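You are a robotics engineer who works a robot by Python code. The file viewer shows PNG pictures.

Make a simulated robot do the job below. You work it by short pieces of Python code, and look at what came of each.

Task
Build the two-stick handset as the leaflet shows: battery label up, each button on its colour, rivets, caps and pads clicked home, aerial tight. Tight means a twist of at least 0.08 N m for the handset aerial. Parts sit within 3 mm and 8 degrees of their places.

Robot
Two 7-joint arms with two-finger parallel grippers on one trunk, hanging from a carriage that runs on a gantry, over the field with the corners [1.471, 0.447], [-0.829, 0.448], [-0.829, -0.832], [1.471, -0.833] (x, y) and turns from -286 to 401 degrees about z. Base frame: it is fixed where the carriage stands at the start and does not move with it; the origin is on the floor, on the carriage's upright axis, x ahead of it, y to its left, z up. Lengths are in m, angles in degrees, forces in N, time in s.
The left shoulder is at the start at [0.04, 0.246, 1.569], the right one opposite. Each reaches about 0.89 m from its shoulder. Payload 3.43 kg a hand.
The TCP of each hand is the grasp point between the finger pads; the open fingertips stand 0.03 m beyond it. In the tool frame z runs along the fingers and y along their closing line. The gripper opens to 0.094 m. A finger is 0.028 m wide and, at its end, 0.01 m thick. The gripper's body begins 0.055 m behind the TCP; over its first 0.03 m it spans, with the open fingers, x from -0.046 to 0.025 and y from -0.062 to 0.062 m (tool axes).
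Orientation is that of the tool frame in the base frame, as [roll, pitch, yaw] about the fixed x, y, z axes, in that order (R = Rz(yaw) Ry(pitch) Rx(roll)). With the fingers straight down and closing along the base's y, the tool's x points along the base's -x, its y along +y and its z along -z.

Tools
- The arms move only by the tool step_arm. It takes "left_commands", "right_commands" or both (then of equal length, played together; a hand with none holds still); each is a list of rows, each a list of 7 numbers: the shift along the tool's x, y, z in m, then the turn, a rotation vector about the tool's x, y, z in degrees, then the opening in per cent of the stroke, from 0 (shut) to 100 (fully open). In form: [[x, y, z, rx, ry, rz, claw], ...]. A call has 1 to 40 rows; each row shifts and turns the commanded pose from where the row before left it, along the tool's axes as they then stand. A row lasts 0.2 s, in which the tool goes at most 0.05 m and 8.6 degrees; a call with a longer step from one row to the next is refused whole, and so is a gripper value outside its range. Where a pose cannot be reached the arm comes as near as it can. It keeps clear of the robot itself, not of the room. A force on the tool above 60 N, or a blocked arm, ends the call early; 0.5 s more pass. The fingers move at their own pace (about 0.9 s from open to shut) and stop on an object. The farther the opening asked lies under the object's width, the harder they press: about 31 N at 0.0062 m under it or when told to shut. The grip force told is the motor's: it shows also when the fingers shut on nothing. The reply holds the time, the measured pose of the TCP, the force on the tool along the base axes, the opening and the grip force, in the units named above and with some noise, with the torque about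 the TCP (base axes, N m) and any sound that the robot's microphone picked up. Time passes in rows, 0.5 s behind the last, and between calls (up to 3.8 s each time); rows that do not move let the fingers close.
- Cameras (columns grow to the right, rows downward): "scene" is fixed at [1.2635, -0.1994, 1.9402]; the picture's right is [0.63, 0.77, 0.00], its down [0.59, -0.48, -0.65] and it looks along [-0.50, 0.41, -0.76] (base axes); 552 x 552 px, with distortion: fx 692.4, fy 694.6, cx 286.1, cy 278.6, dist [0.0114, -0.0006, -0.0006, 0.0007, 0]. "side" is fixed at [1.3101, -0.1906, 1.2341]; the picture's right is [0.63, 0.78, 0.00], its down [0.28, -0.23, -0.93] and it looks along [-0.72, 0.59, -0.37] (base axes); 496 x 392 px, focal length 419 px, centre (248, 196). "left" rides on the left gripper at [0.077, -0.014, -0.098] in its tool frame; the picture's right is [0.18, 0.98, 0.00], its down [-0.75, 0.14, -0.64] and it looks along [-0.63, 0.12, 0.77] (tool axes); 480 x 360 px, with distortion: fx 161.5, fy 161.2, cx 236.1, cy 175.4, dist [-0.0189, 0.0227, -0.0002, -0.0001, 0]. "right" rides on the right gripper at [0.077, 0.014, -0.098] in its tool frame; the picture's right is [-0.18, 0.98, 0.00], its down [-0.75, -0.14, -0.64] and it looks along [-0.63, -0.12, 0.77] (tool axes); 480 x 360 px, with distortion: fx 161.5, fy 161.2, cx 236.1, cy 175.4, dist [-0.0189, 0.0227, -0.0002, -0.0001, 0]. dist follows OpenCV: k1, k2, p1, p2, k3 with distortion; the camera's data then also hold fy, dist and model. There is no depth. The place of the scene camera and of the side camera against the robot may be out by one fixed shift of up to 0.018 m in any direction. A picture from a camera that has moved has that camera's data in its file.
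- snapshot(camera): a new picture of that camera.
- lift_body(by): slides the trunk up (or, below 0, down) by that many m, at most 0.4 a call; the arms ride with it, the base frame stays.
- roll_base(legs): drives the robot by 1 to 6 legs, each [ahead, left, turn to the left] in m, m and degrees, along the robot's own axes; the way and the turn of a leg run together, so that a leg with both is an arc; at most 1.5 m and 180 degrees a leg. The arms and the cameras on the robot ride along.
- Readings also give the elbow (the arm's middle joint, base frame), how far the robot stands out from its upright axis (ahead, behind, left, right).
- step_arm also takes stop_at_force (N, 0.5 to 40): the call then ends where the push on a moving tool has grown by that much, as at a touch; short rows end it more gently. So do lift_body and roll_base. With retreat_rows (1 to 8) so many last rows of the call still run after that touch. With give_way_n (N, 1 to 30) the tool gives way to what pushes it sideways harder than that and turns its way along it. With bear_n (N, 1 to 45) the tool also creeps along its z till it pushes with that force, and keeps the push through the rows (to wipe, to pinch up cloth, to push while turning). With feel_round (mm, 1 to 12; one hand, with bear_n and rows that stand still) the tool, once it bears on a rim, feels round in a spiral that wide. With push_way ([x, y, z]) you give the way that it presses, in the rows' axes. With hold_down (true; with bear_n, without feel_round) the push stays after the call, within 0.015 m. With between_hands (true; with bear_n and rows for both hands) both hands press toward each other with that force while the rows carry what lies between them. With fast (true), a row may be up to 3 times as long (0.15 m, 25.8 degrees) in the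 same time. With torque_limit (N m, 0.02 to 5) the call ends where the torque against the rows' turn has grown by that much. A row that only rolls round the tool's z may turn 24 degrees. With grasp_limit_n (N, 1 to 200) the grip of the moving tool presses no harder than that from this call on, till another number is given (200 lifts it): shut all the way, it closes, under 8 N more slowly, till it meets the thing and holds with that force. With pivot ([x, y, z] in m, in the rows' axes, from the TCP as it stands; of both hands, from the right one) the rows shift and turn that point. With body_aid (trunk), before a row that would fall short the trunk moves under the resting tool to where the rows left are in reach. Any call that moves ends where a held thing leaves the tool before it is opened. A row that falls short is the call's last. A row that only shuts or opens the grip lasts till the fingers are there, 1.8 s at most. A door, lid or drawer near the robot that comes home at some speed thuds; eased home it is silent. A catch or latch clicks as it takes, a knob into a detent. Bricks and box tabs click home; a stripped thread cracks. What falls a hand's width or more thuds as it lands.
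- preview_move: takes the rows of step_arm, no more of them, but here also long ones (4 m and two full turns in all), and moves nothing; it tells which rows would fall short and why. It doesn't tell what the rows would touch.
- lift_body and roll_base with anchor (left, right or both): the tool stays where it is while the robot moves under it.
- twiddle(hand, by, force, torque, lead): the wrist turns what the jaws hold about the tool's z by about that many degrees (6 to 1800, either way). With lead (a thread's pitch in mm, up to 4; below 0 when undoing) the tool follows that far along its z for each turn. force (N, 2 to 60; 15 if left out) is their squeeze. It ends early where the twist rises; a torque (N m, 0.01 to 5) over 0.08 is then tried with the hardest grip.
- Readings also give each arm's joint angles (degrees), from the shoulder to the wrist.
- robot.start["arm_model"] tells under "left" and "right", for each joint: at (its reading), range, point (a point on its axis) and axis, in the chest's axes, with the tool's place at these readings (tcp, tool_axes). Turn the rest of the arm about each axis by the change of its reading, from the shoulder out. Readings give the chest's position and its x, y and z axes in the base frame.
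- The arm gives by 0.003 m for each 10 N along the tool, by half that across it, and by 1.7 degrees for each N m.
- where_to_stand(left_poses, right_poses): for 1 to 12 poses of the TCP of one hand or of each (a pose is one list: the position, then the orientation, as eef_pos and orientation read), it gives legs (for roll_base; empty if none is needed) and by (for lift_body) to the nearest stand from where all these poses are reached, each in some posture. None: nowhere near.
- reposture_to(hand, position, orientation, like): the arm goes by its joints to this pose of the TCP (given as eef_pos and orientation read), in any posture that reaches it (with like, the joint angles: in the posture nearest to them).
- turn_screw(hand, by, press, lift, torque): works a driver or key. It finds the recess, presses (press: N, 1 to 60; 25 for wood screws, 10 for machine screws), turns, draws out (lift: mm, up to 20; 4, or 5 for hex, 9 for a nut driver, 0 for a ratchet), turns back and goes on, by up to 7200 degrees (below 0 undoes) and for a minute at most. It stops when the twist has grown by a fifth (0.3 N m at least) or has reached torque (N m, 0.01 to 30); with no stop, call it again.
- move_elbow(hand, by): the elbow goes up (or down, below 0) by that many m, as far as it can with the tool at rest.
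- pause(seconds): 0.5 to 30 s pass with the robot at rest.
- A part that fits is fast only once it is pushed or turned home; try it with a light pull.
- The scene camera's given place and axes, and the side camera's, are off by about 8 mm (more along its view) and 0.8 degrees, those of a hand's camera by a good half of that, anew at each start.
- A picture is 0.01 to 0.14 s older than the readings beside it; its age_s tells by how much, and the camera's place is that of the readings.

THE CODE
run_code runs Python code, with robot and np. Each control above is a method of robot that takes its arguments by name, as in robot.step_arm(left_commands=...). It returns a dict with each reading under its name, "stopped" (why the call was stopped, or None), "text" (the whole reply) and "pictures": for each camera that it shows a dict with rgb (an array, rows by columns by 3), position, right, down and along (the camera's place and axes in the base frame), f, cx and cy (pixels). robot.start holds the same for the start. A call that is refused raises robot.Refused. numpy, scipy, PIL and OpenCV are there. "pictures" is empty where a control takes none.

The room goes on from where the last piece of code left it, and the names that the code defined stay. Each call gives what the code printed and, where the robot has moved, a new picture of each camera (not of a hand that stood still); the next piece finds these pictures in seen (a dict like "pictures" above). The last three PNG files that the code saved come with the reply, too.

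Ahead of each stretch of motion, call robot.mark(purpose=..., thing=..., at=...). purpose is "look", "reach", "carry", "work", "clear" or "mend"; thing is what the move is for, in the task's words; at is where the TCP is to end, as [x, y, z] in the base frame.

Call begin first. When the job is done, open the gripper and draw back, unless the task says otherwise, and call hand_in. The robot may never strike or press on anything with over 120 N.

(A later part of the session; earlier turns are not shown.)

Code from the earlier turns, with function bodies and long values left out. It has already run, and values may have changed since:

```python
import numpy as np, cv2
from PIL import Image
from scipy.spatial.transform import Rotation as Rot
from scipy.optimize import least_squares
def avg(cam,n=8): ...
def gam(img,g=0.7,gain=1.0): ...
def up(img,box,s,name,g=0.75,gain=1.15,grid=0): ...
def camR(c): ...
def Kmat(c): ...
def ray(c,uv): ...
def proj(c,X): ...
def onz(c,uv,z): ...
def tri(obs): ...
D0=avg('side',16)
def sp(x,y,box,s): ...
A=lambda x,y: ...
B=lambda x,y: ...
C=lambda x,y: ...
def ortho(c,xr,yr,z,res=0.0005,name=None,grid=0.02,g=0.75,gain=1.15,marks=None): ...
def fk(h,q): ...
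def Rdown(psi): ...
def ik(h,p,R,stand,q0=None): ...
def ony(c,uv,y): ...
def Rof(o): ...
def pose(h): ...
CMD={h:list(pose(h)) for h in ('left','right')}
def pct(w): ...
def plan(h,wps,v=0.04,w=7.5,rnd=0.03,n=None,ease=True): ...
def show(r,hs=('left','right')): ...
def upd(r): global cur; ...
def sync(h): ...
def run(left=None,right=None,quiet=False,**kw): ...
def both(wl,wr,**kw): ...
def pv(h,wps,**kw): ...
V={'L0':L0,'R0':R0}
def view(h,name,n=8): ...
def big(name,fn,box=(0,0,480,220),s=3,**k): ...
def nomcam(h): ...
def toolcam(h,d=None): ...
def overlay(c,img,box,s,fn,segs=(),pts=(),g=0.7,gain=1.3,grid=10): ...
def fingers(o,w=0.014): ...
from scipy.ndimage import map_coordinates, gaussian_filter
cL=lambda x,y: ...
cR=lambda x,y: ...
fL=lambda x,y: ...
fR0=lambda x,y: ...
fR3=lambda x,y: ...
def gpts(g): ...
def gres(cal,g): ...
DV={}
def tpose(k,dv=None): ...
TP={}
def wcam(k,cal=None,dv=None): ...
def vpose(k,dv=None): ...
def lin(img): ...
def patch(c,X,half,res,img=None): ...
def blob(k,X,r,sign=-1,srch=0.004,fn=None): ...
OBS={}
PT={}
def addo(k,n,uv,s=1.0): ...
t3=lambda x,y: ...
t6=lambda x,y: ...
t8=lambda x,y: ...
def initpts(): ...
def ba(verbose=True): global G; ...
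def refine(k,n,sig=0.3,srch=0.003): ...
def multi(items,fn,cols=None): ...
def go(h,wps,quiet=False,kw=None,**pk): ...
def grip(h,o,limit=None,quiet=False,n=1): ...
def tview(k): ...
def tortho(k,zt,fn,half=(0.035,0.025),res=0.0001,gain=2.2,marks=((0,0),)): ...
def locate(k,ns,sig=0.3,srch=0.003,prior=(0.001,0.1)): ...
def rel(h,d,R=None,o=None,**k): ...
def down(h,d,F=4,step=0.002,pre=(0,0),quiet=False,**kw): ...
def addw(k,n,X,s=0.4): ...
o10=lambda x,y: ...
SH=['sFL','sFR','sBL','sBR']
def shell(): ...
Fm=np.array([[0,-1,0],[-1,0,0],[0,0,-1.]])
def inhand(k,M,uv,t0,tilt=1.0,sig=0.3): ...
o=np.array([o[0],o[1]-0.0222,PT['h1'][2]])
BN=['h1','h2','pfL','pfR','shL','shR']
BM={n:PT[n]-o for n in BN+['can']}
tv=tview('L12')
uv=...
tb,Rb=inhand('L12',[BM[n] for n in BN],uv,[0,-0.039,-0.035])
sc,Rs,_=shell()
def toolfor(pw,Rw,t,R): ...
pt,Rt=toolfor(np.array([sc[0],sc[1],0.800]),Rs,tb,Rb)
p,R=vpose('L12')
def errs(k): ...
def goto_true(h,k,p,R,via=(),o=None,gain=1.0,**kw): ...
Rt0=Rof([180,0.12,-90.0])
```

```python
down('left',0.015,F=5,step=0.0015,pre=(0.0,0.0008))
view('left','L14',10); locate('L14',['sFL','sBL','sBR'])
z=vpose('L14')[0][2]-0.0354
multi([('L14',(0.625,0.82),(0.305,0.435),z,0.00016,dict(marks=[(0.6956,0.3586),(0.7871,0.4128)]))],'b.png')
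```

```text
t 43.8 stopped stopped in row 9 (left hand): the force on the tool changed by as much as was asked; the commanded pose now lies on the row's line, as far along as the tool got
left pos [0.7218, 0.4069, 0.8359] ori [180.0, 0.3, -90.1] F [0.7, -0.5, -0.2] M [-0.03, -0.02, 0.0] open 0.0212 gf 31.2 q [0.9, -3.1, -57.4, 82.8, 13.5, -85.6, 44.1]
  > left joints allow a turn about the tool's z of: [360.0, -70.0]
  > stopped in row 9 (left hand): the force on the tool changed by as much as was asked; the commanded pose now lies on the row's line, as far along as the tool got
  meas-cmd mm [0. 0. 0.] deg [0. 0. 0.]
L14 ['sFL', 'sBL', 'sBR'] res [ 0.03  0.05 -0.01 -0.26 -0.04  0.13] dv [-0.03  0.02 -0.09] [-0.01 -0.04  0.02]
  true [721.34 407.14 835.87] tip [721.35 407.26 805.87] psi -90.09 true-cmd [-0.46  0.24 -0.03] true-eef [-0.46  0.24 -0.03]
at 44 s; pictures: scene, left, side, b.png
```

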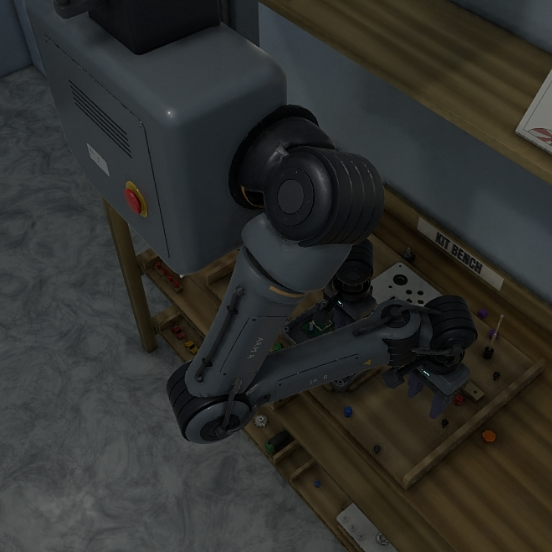

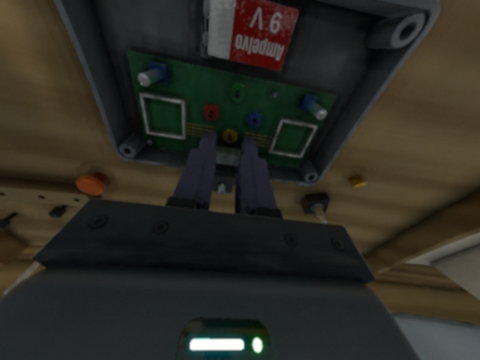

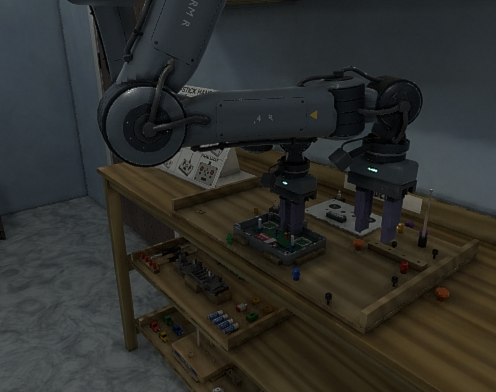

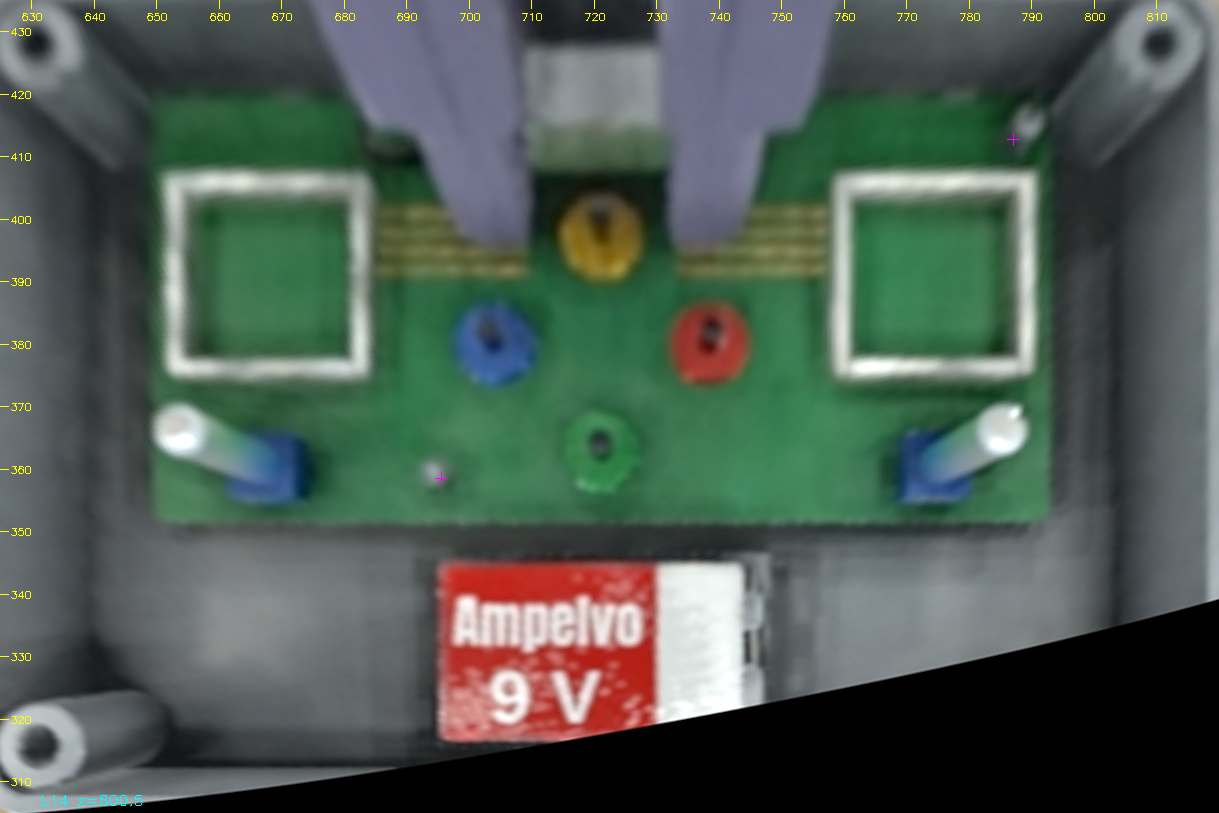

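```python
multi([(k,(0.558,0.598),(0.41,0.445),z,0.00012) for z in(0.789,0.802) for k in('L12','L14','S0','R2')],'a.png',4)
multi([(k,(0.485,0.525),(0.595,0.625),z,0.00008) for z in(0.8005,0.804) for k in('L10','S0')],'b.png',2)
up(D0['rgb'],(245,200,290,222),24,'c.png',gain=1.4)
```

```text
at 44 s; pictures: a.png, b.png, c.png
```

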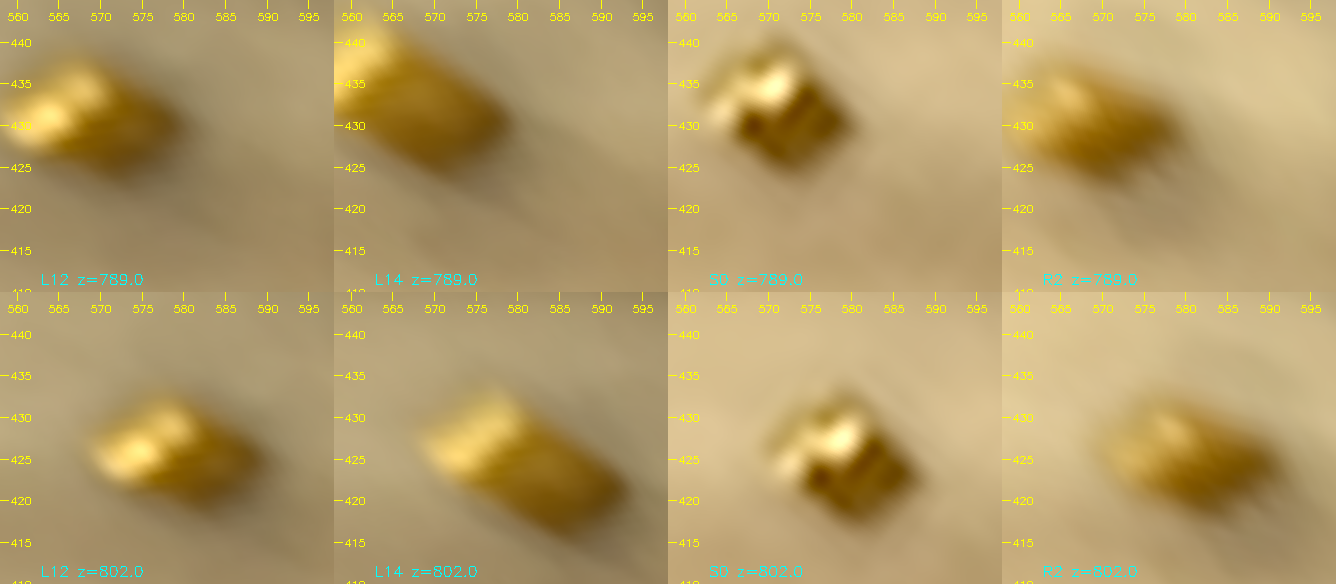

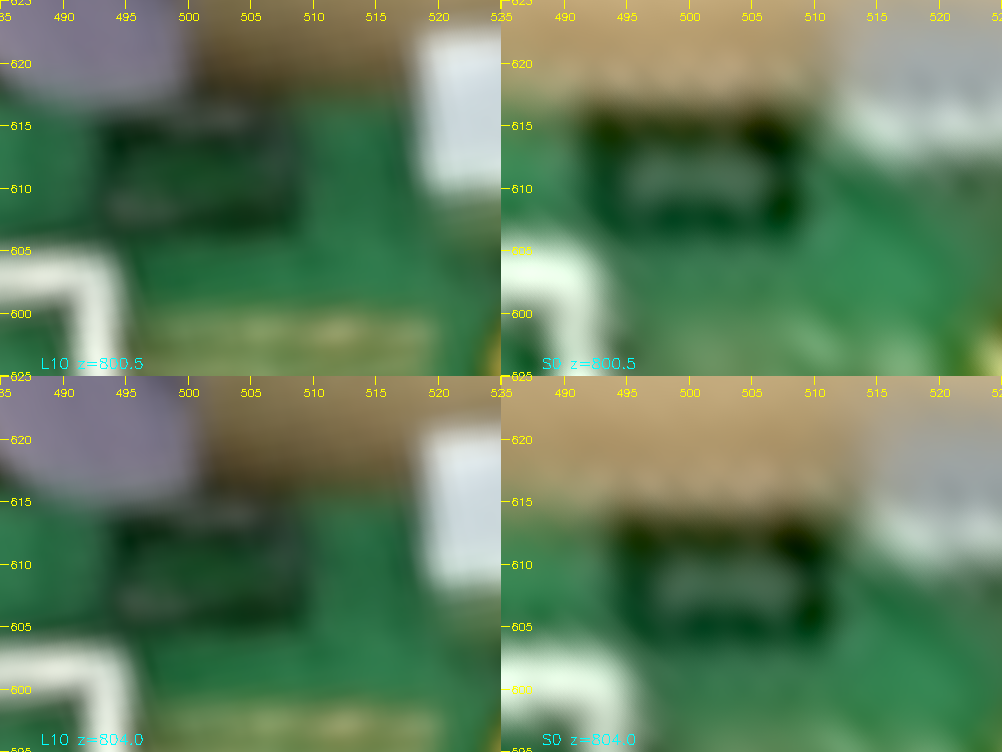

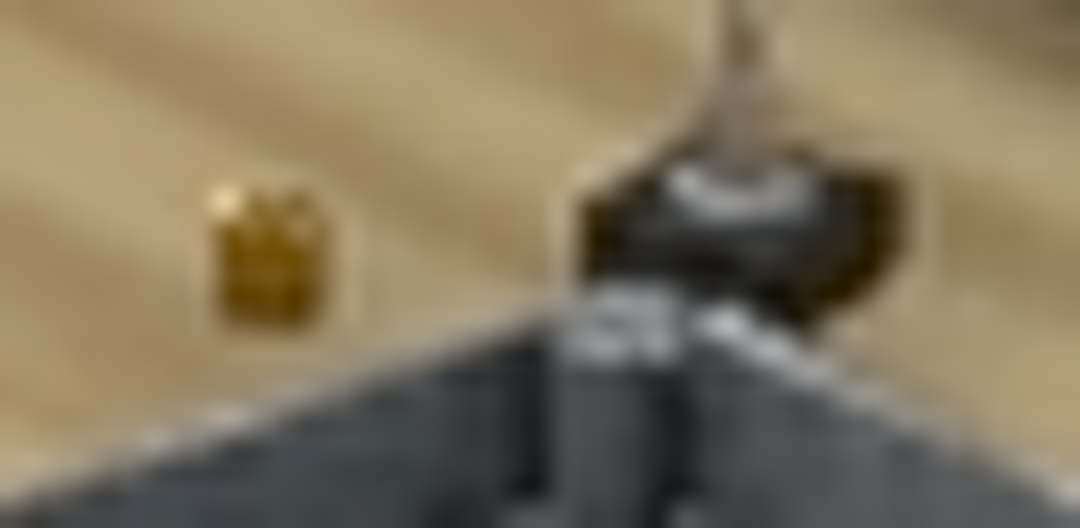

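```python
robot.mark(purpose='clear',thing='circuit board',at=[0.7215,0.407,0.875])
grip('left',pct(0.028),quiet=True)
robot.mark(purpose='reach',thing='crystal',at=[0.579,0.423,0.85])
p=CMD['left'][0]
go('left',[((p[0],p[1],0.882),None,None),((0.60,0.421,0.882),Rdown(-55),pct(0.022)),((0.579,0.423,0.848),Rdown(-48),None)],rnd=0.015)
view('left','L15',14)
big('L15','a.png',gain=1.8)
multi([('L15',(0.555,0.595),(0.41,0.445),z,0.00007) for z in(0.789,0.802)],'b.png',2)
multi([('L15',(0.575,0.63),(0.445,0.50),z,0.0001) for z in(0.789,0.798)],'c.png',2)
```

```text
t 46.8 stopped None
left pos [0.5786, 0.4223, 0.8464] ori [179.4, -0.5, -47.9] F [-1.0, -0.1, -0.1] M [-0.04, -0.03, -0.01] open 0.0228 gf 0.0 q [-9.4, 7.1, -43.1, 99.6, 29.5, -88.1, 56.5]
  > left joints allow a turn about the tool's z of: [330.0, -170.0]
  meas-cmd mm [-0.4 -0.7 -1.6] deg [-0.77  0.11  0.1 ]
at 47 s; pictures: scene, left, side, a.png, b.png, c.png
```

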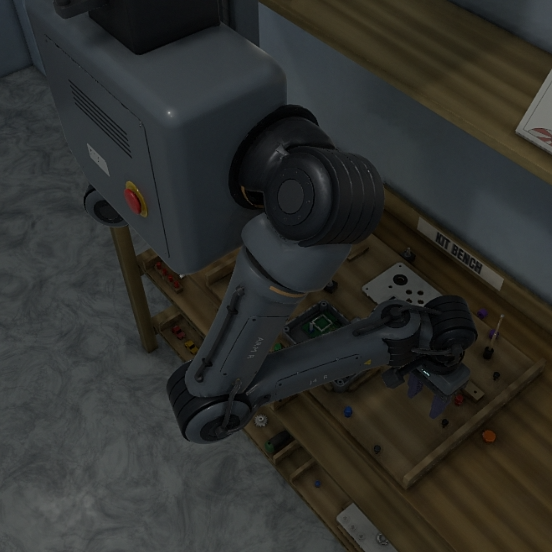

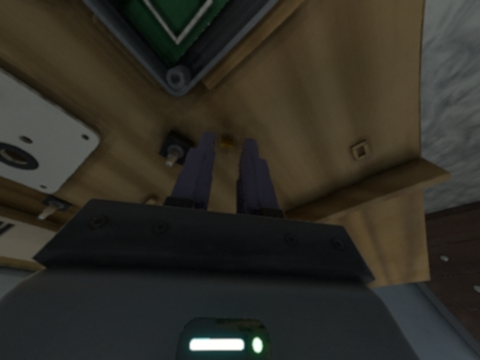

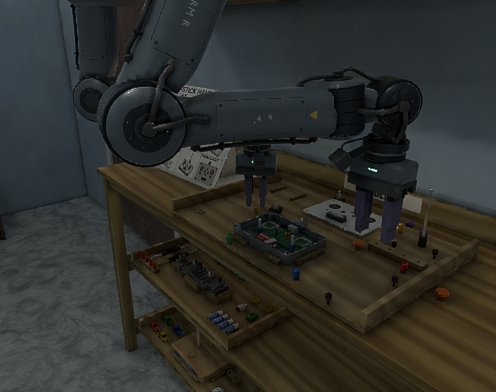

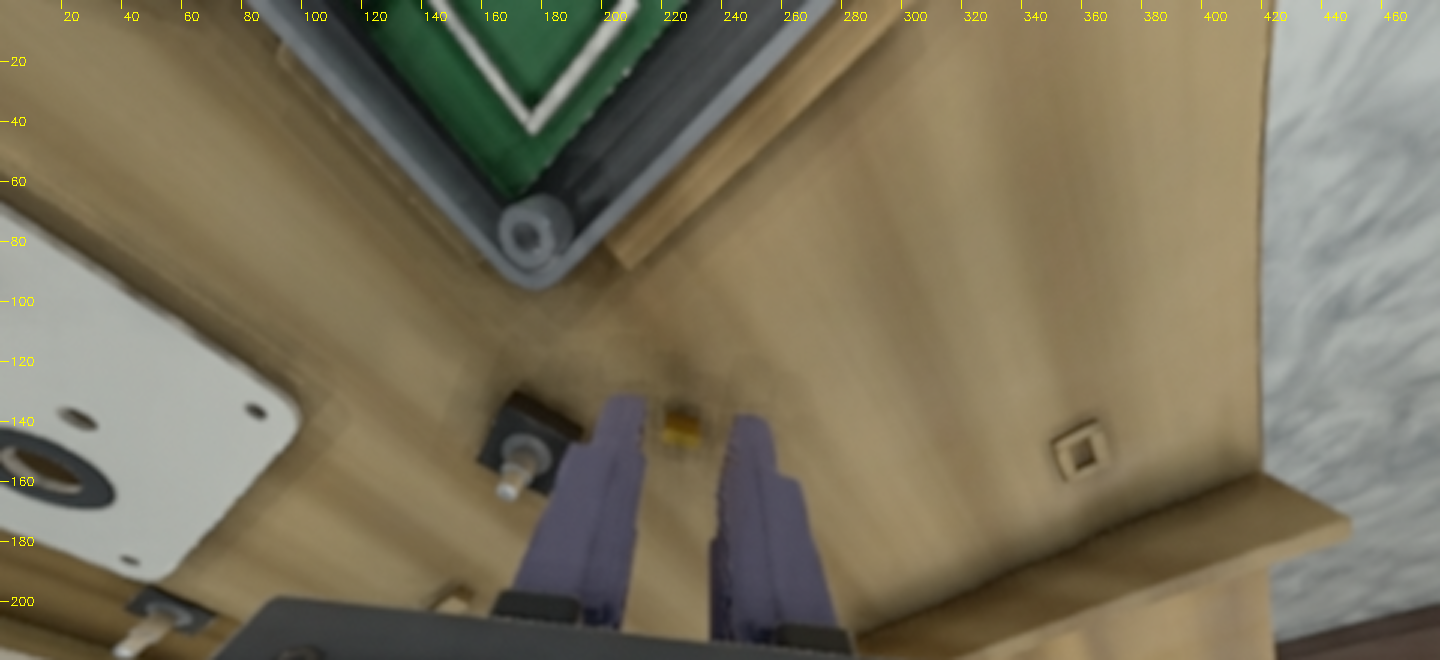

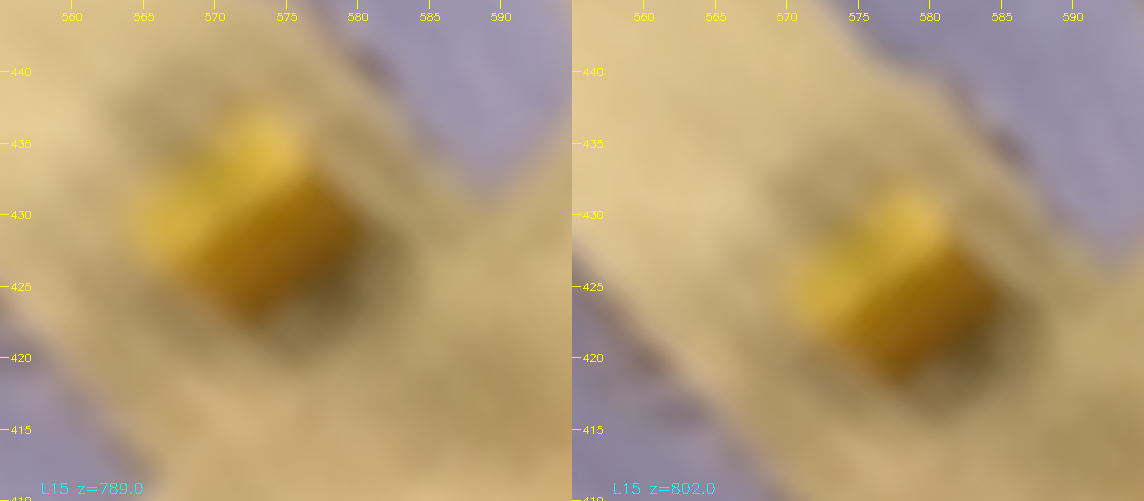

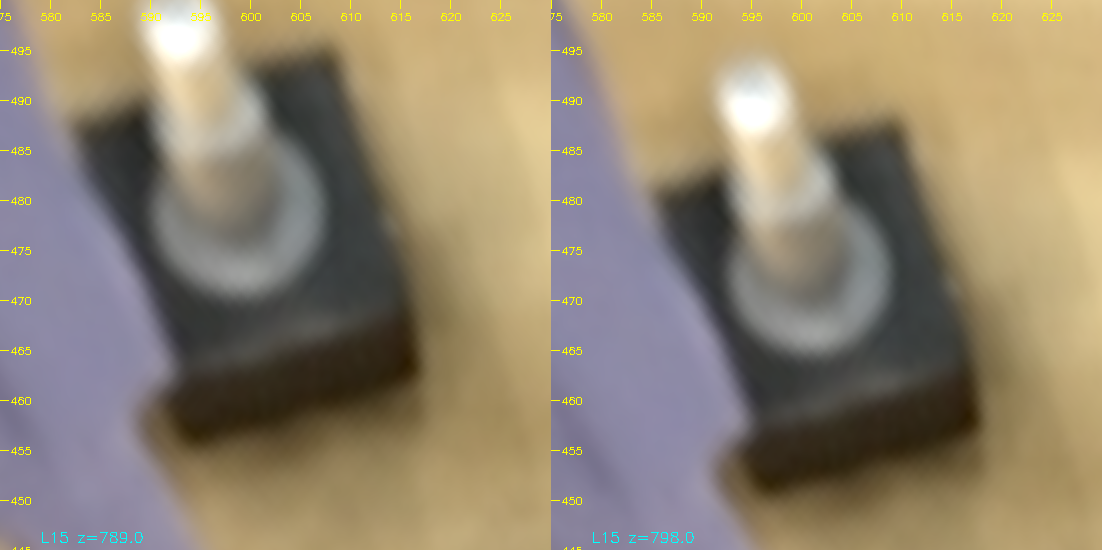

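```python
locate('L15',['sBL','lFL','lBL','lsL'])
c=wcam('L15'); c0=wcam('L15',None,np.zeros(6))
X=onz(c,proj(c0,[0.5762,0.4267,0.802])[0],0.802); print(X)
th=39; far=np.array([-np.sin(np.radians(th)),np.cos(np.radians(th)),0])
tg=X-0.006*far; tg[2]=0.825
goto_true('left','L15',tg,Rdown(-90+th),o=pct(0.019),gain=0.8,v=0.015)
view('left','L16',12); locate('L16',['sBL','lFL','lsL'])
tortho('L16',vpose('L16')[0][2]-0.802,'a.png',half=(0.02,0.02),res=0.00005,gain=3)
```

```text
L15 ['sBL', 'lFL', 'lBL', 'lsL'] res [-0.03 -0.01 -0.04 -0.29  0.8   0.01 -0.41  0.33] dv [0.68 0.3  0.65] [-0.03 -0.04  0.13]
  true [579.43 423.33 847.48] tip [579.39 422.95 817.49] psi -47.8 true-cmd [ 0.43  0.33 -0.52] true-eef [0.83 1.03 1.08]
[0.57663707 0.42721872 0.802     ]
t 47.9 stopped None
left pos [0.5792, 0.4227, 0.8258] ori [179.9, 0.0, -51.0] F [0.4, 0.1, -0.7] M [0.01, -0.02, -0.03] open 0.0201 gf 0.0 q [-10.5, 5.6, -41.3, 96.1, 27.1, -83.9, 53.8]
  > left joints allow a turn about the tool's z of: [360.0, -100.0]
  meas-cmd mm [-0.9  0.4  0.4] deg [-0.64  0.15  0.16]
L16 ['sBL', 'lFL', 'lsL'] res [-0.06  0.01  0.4  -0.28 -0.23  0.23] dv [ 0.48 -0.54  0.18] [ 0.03 -0.03 -0.01]
  true [580.02 422.49 825.96] tip [579.97 422.47 795.96] psi -51.01 true-cmd [-0.05  0.2   0.55] true-eef [ 0.82 -0.21  0.16]
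at 48 s; pictures: scene, left, side, a.png
```

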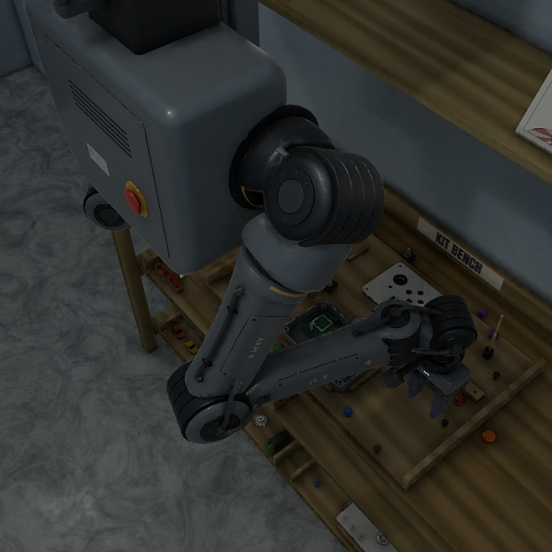

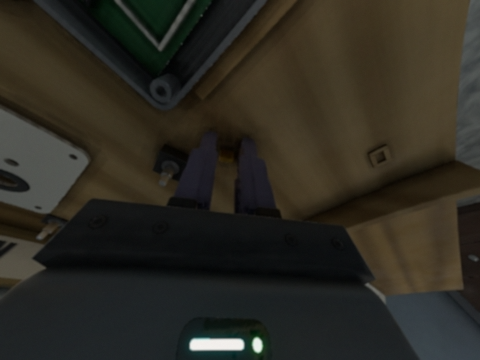

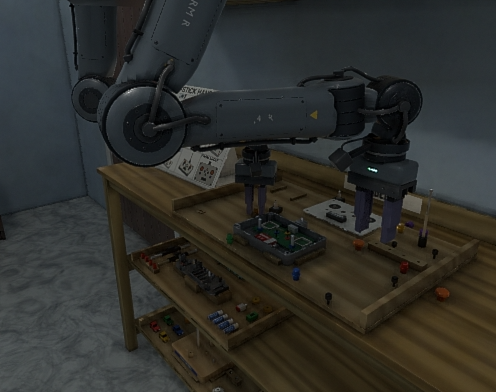

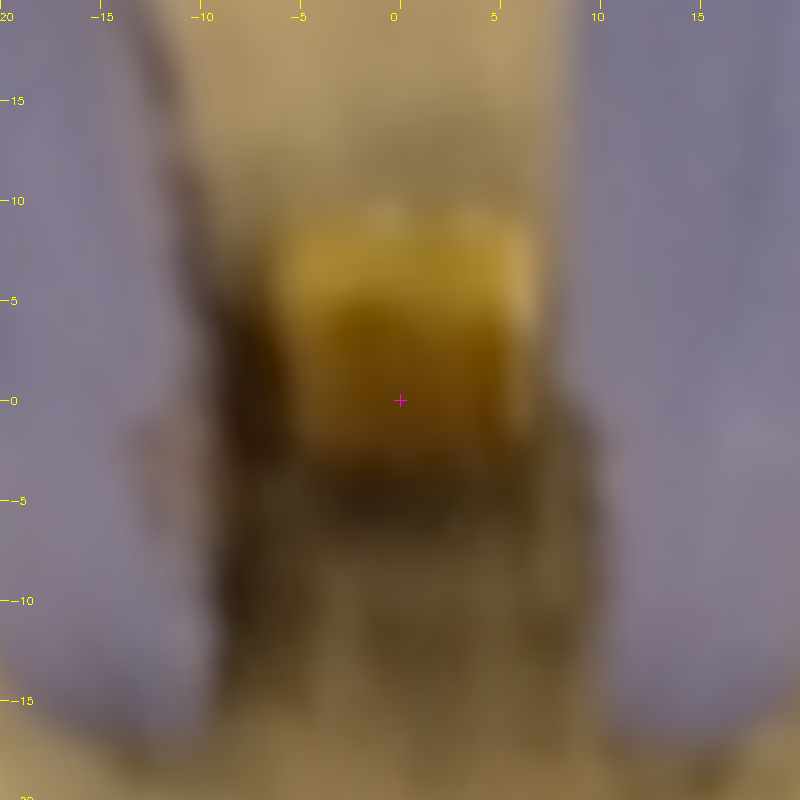

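```python
grip('left',0,14)
robot.mark(purpose='carry',thing='crystal',at=[0.6915,0.406,0.838])
p=CMD['left'][0]
go('left',[((p[0],p[1],0.872),None,None),((0.685,0.407,0.872),Rdown(-89.8),None),((0.6915,0.406,0.858),Rdown(-89.8),None)],rnd=0.012,v=0.03)
view('left','L17',16); locate('L17',['sFL','sBL','sBR'])
tortho('L17',0.024,'a.png',half=(0.02,0.02),res=0.00005,gain=3)
multi([('L17',(0.67,0.715),(0.395,0.43),z,0.00006,dict(marks=[(0.6915,0.4128)])) for z in(0.803,)],'b.png',1)
big('L17','c.png',gain=1.8)
```

```text
t 49.1 stopped None
left pos [0.5792, 0.423, 0.8257] ori [-179.7, 0.1, -51.0] F [0.2, 0.0, 0.5] M [-0.01, 0.03, 0.05] open 0.0118 gf 13.2 q [-10.8, 5.5, -41.0, 96.2, 27.0, -83.5, 53.6]
  > left joints allow a turn about the tool's z of: [360.0, -100.0]
  meas-cmd mm [-0.9  0.7  0.3] deg [-0.31 -0.1   0.16]
t 51.4 stopped None
left pos [0.6913, 0.4062, 0.8565] ori [179.9, -0.3, -89.8] F [0.1, -0.4, -0.9] M [-0.02, -0.01, -0.02] open 0.0118 gf 12.5 q [-0.9, 1.0, -55.9, 91.2, 14.7, -90.0, 41.7]
  > left joints allow a turn about the tool's z of: [300.0, -130.0]
  meas-cmd mm [-0.2  0.2 -1.5] deg [-0.3  0.1 -0. ]
L17 ['sFL', 'sBL', 'sBR'] res [ 0.02  0.04  0.07 -0.27 -0.14  0.2 ] dv [ 0.69 -0.01  0.85] [ 0.   -0.06  0.04]
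  true [691.92 406.69 858.01] tip [691.87 406.53 828.01] psi -89.74 true-cmd [0.42 0.69 0.01] true-eef [0.62 0.49 1.51]
at 51 s; pictures: scene, left, side, a.png, b.png, c.png
```

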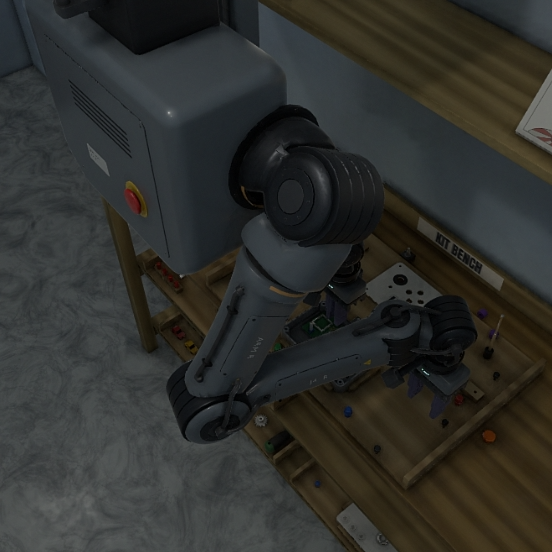

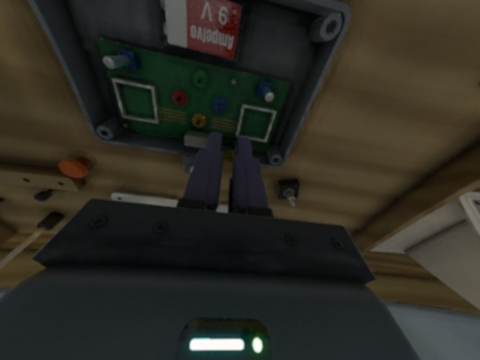

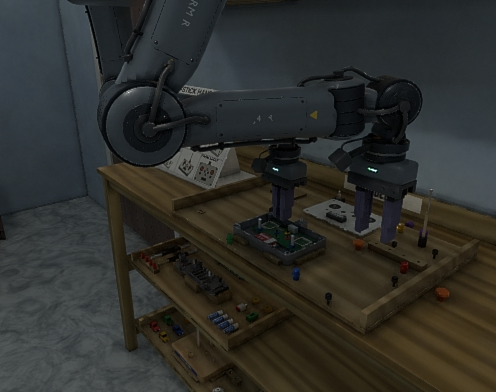

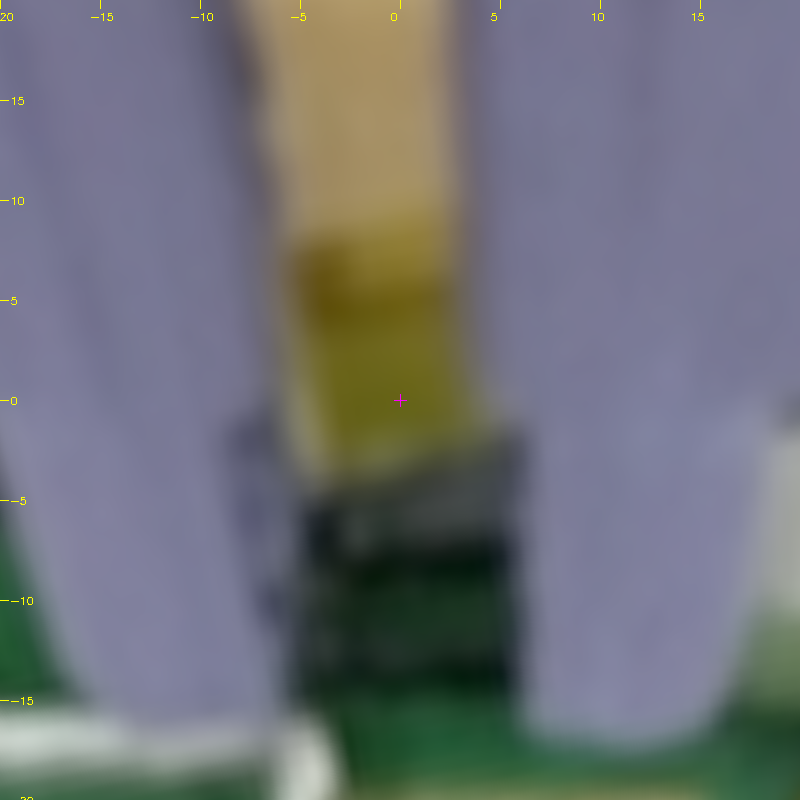

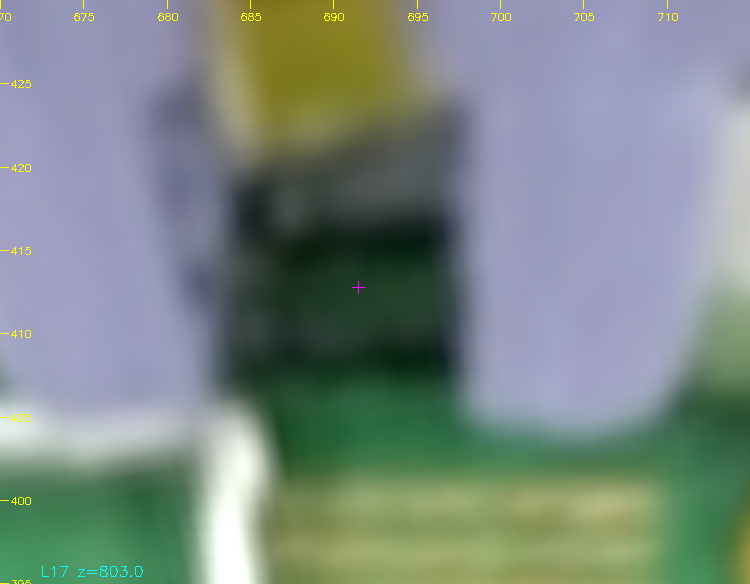

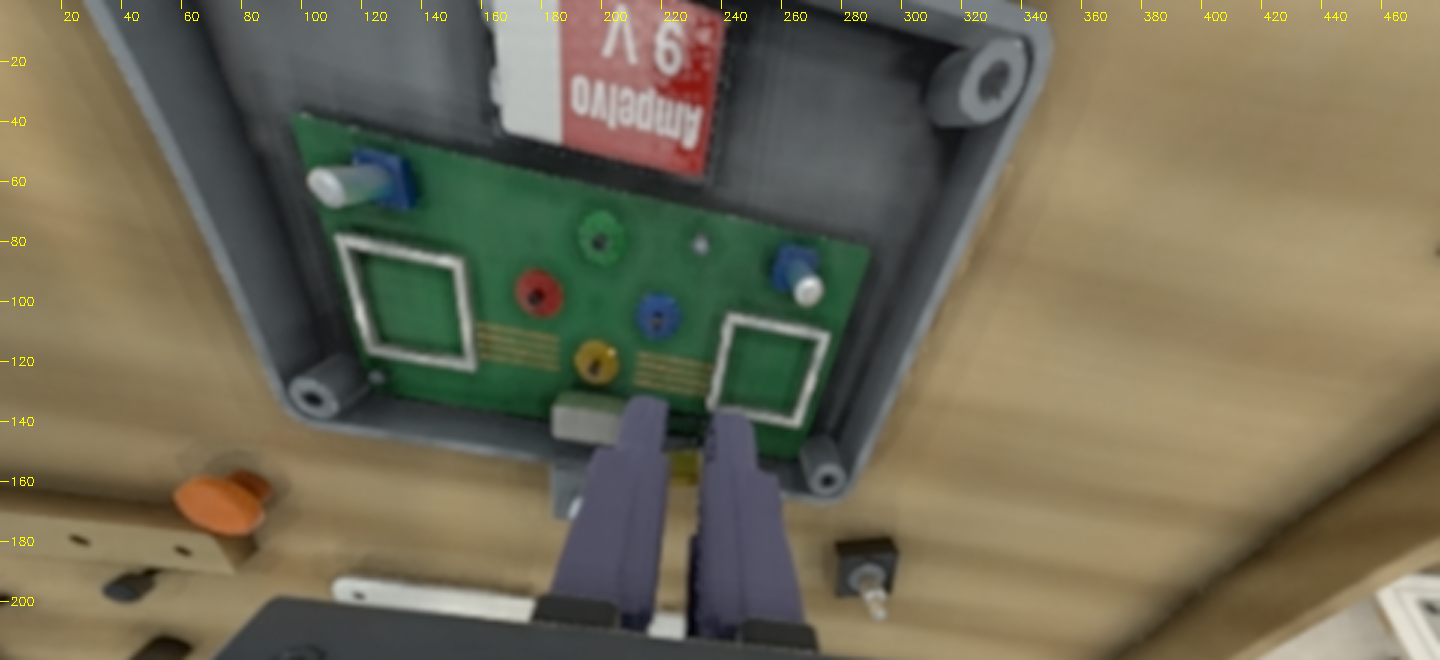

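```python
view('left','L17b',40); DV['L17b']=DV['L17']; TP['L17b']=TP['L17']
multi([('L17b',(0.66,0.74),(0.40,0.435),0.814,0.00007),('L13',(0.66,0.74),(0.40,0.435),0.814,0.00007)],'a.png',1)
tv=tview('L17b'); im=ortho(tv,(-0.01,0.01),(-0.008,0.014),-0.024,0.0001)
yel=(im[...,0]+im[...,1])/2-im[...,2]; lum=im.mean(2)
ys=0.014-np.arange(im.shape[0])*0.0001
for x in np.arange(-4,4.1,1):
    j=int((x+10)*10); col=gaussian_filter(yel[:,j],2); g=np.gradient(col); m=(ys<0)&(ys>-0.007); i=np.where(m)[0][np.argmin(g[m])]
    cb=gaussian_filter(im[:,j,2],2); gb=np.gradient(cb); m2=(ys>0.006)&(ys<0.012); i2=np.where(m2)[0][np.argmin(gb[m2])]
    print(x,round(ys[i]*1000,2),round(ys[i2]*1000,2))
a=cv2.resize(gam(im,0.7,3.5),None,fx=4,fy=4,interpolation=cv2.INTER_CUBIC); Image.fromarray(a).save('b.png')
view('right','R5',16); up(V['R5']['rgb'],(380,60,480,160),9,'c.png',gain=2.5)
```

```text
-4.0 -3.6 7.7
-3.0 -3.5 8.1
-2.0 -3.3 8.1
-1.0 -3.1 9.1
0.0 -3.0 9.3
1.0 -2.7 9.6
2.0 -2.6 9.8
3.0 -2.4 9.8
4.0 -2.3 9.3
at 51 s; pictures: a.png, b.png, c.png
```

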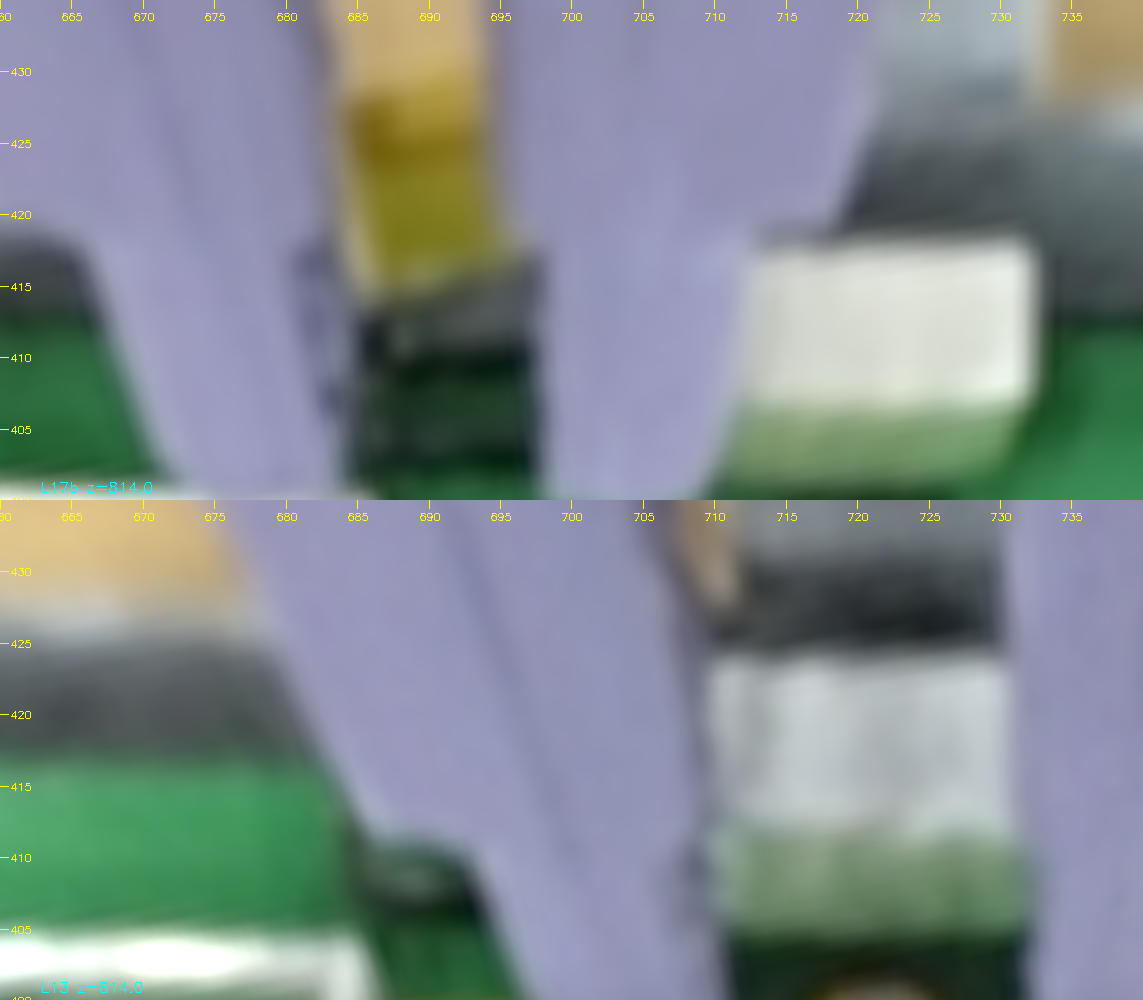

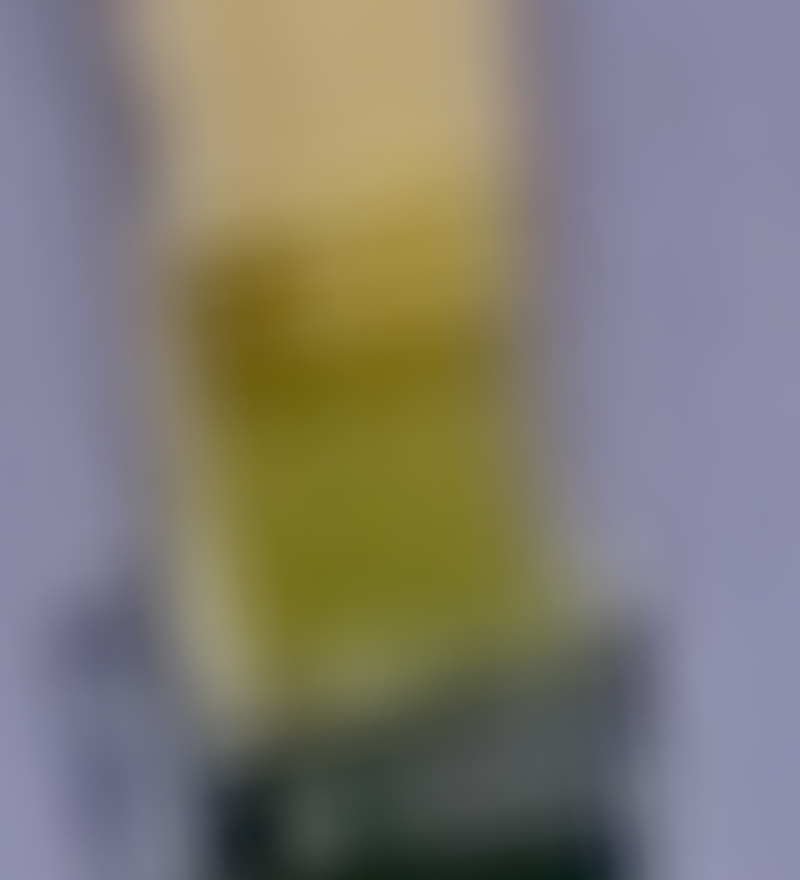

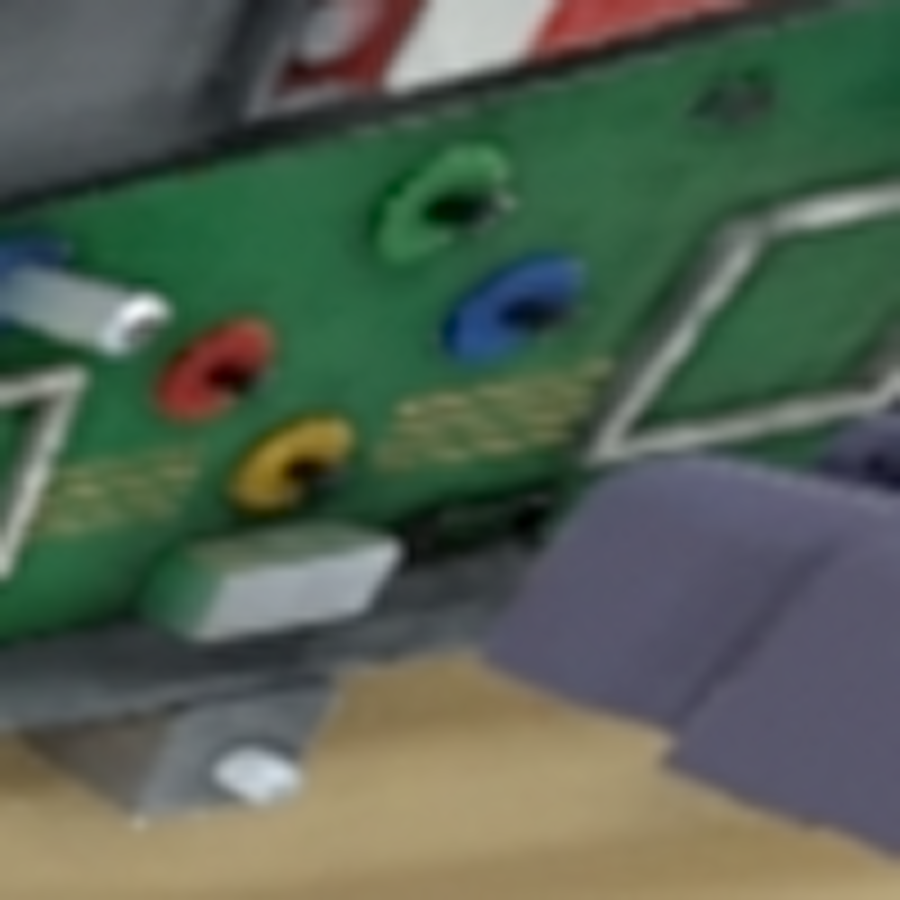

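```python
def symc(k,X,half,srch=0.002,fn=None,res=0.0001,mask=None):
    """centre of a point-symmetric mark"""
    c=wcam(k); img=lin(c['rgb']); img=img**0.7
    p,t=patch(c,X,half+srch,res,img if fn is None else fn(img)); n=int(round(half/res)); m=int(round(srch/res)); C0=len(t)//2
    yy,xx=np.mgrid[-n:n+1,-n:n+1]; w=(xx**2+yy**2<=n*n) if mask is None else mask(xx*res,yy*res)
    def sc_(i,j):
        a=p[C0+i-n:C0+i+n+1,C0+j-n:C0+j+n+1]; b=a[::-1,::-1]; a=a[w]; b=b[w]; a=a-a.mean(0); b=b-b.mean(0)
        return (a*b).sum()/(a*a).sum()
    best=max(((sc_(i,j),i,j) for i in range(-m+1,m,3) for j in range(-m+1,m,3)))
    best=max(((sc_(i,j),i,j) for i in range(max(-m+1,best[1]-2),min(m,best[1]+3)) for j in range(max(-m+1,best[2]-2),min(m,best[2]+3))))
    return np.array([X[0]+best[2]*res,X[1]-best[1]*res,X[2]]),round(float(best[0]),2)
sc,Rs,_=shell(); ZB=0.8005
W=lambda x,y,z: np.r_[(sc+Rs@np.array([x/1000,y/1000,0]))[:2],z/1000]
for k in('L14','L17'):
    print(k)
    for n,X,hf in(('pfL',W(-52.3,22.2,803),0.018),('pfR',W(52.3,22.2,803),0.018),('green',W(0,-5,802),0.008),('blue',W(-17,12,802),0.008),('red',W(17,12,802),0.008),('yel',W(0,29,802),0.008)):
        mask=(lambda x,y:(np.abs(x)<0.0175)&(np.abs(y)<0.0175)) if n[0]=='p' else (lambda x,y:(x*x+y*y<0.008**2)&(x*x+y*y>0.0048**2))
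        Y,q=symc(k,X,hf,mask=mask); print('  ',n,np.round(Rs.T@(Y-sc)*1000,2)[:2],q)
multi([('L17',(0.645,0.80),(0.345,0.425),0.803,0.00012,dict(marks=[W(-52.3,22.2,803),W(52.3,22.2,803),W(0,-5,802),W(-17,12,802),W(17,12,802),W(0,29,802),W(-30,45,803)]))],'a.png')
```

```text
L14
   pfL [-52.6  22.2] 0.86
   pfR [52.  22.1] 0.88
   green [-1.  -5.7] 0.47
   blue [-17.4  11.3] 0.5
   red [16.8 11.4] 0.83
   yel [-0.5 27.4] 0.48
L17
   pfL [-52.3  22.2] 0.85
   pfR [52.1 22. ] 0.87
   green [ 0.1 -5.5] 0.74
   blue [-17.1  11.2] 0.72
   red [16.7 11.7] 0.85
   yel [-0.2 28. ] 0.66
at 51 s; pictures: a.png
```

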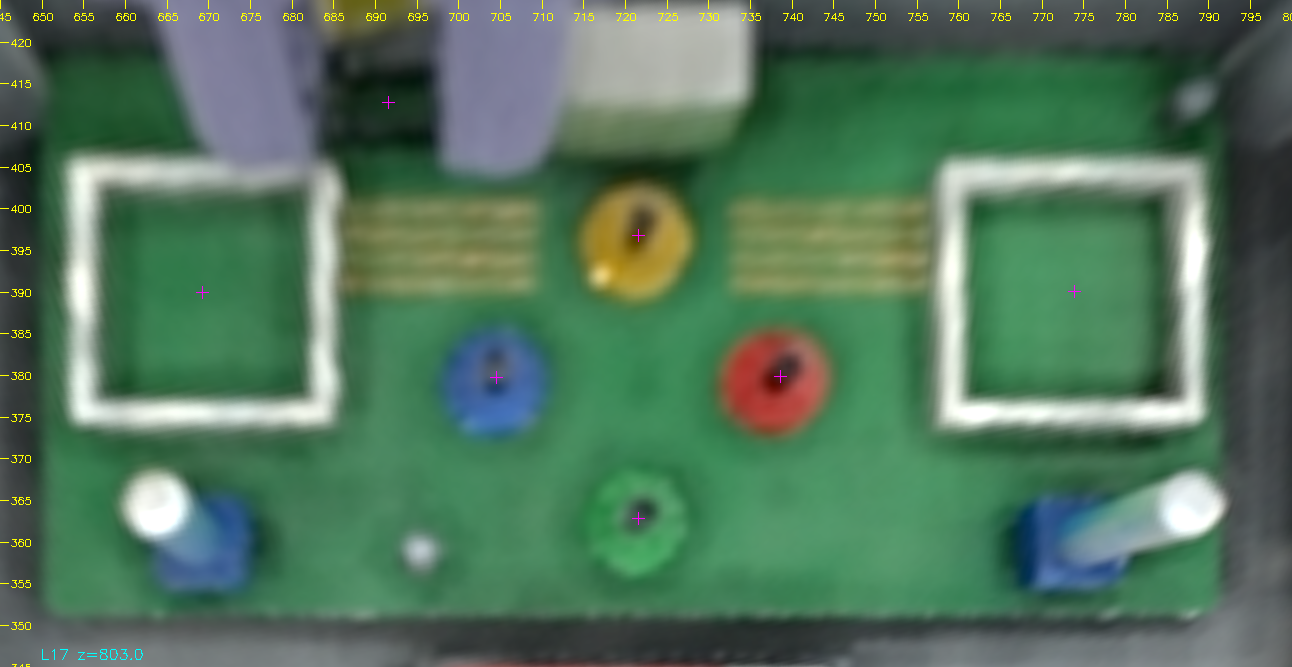

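```python
Rt=Rdown(-101); tc=np.array([-0.0071,0,0.037])
sock=W(-30.1,45,806.8); goto_true('left','L17',sock-Rt@tc,Rt,v=0.012,w=5)
view('left','L18',20); p,R=locate('L18',['sFL','sBL','sBR']); print('crystal bottom - socket',np.round((p+R@tc-sock)*1000,2))
multi([('L18',(0.67,0.715),(0.395,0.43),z,0.00007,dict(marks=[sock])) for z in(0.803,0.807)],'b.png',2)
```

```text
t 52.4 stopped None
left pos [0.6888, 0.4057, 0.8438] ori [-179.8, 0.0, -100.8] F [-0.4, -1.1, -0.3] M [-0.01, 0.04, 0.0] open 0.0118 gf 12.6 q [-1.5, 1.3, -54.6, 89.4, 9.3, -87.2, 34.7]
  > left joints allow a turn about the tool's z of: [360.0, -120.0]
  meas-cmd mm [-0.8  0.6  0. ] deg [-0.35 -0.11  0.26]
L18 ['sFL', 'sBL', 'sBR'] res [ 0.06 -0.01 -0.18 -0.12  0.06  0.11] dv [ 0.04 -0.11 -0.43] [-0.01 -0.01  0.02]
  true [689.2  405.72 843.29] tip [689.28 405.73 813.29] psi -100.75 true-cmd [-0.43  0.64 -0.5 ] true-eef [ 0.4   0.02 -0.51]
crystal bottom - socket [-0.78 -0.04 -0.51]
at 52 s; pictures: scene, left, side, b.png
```

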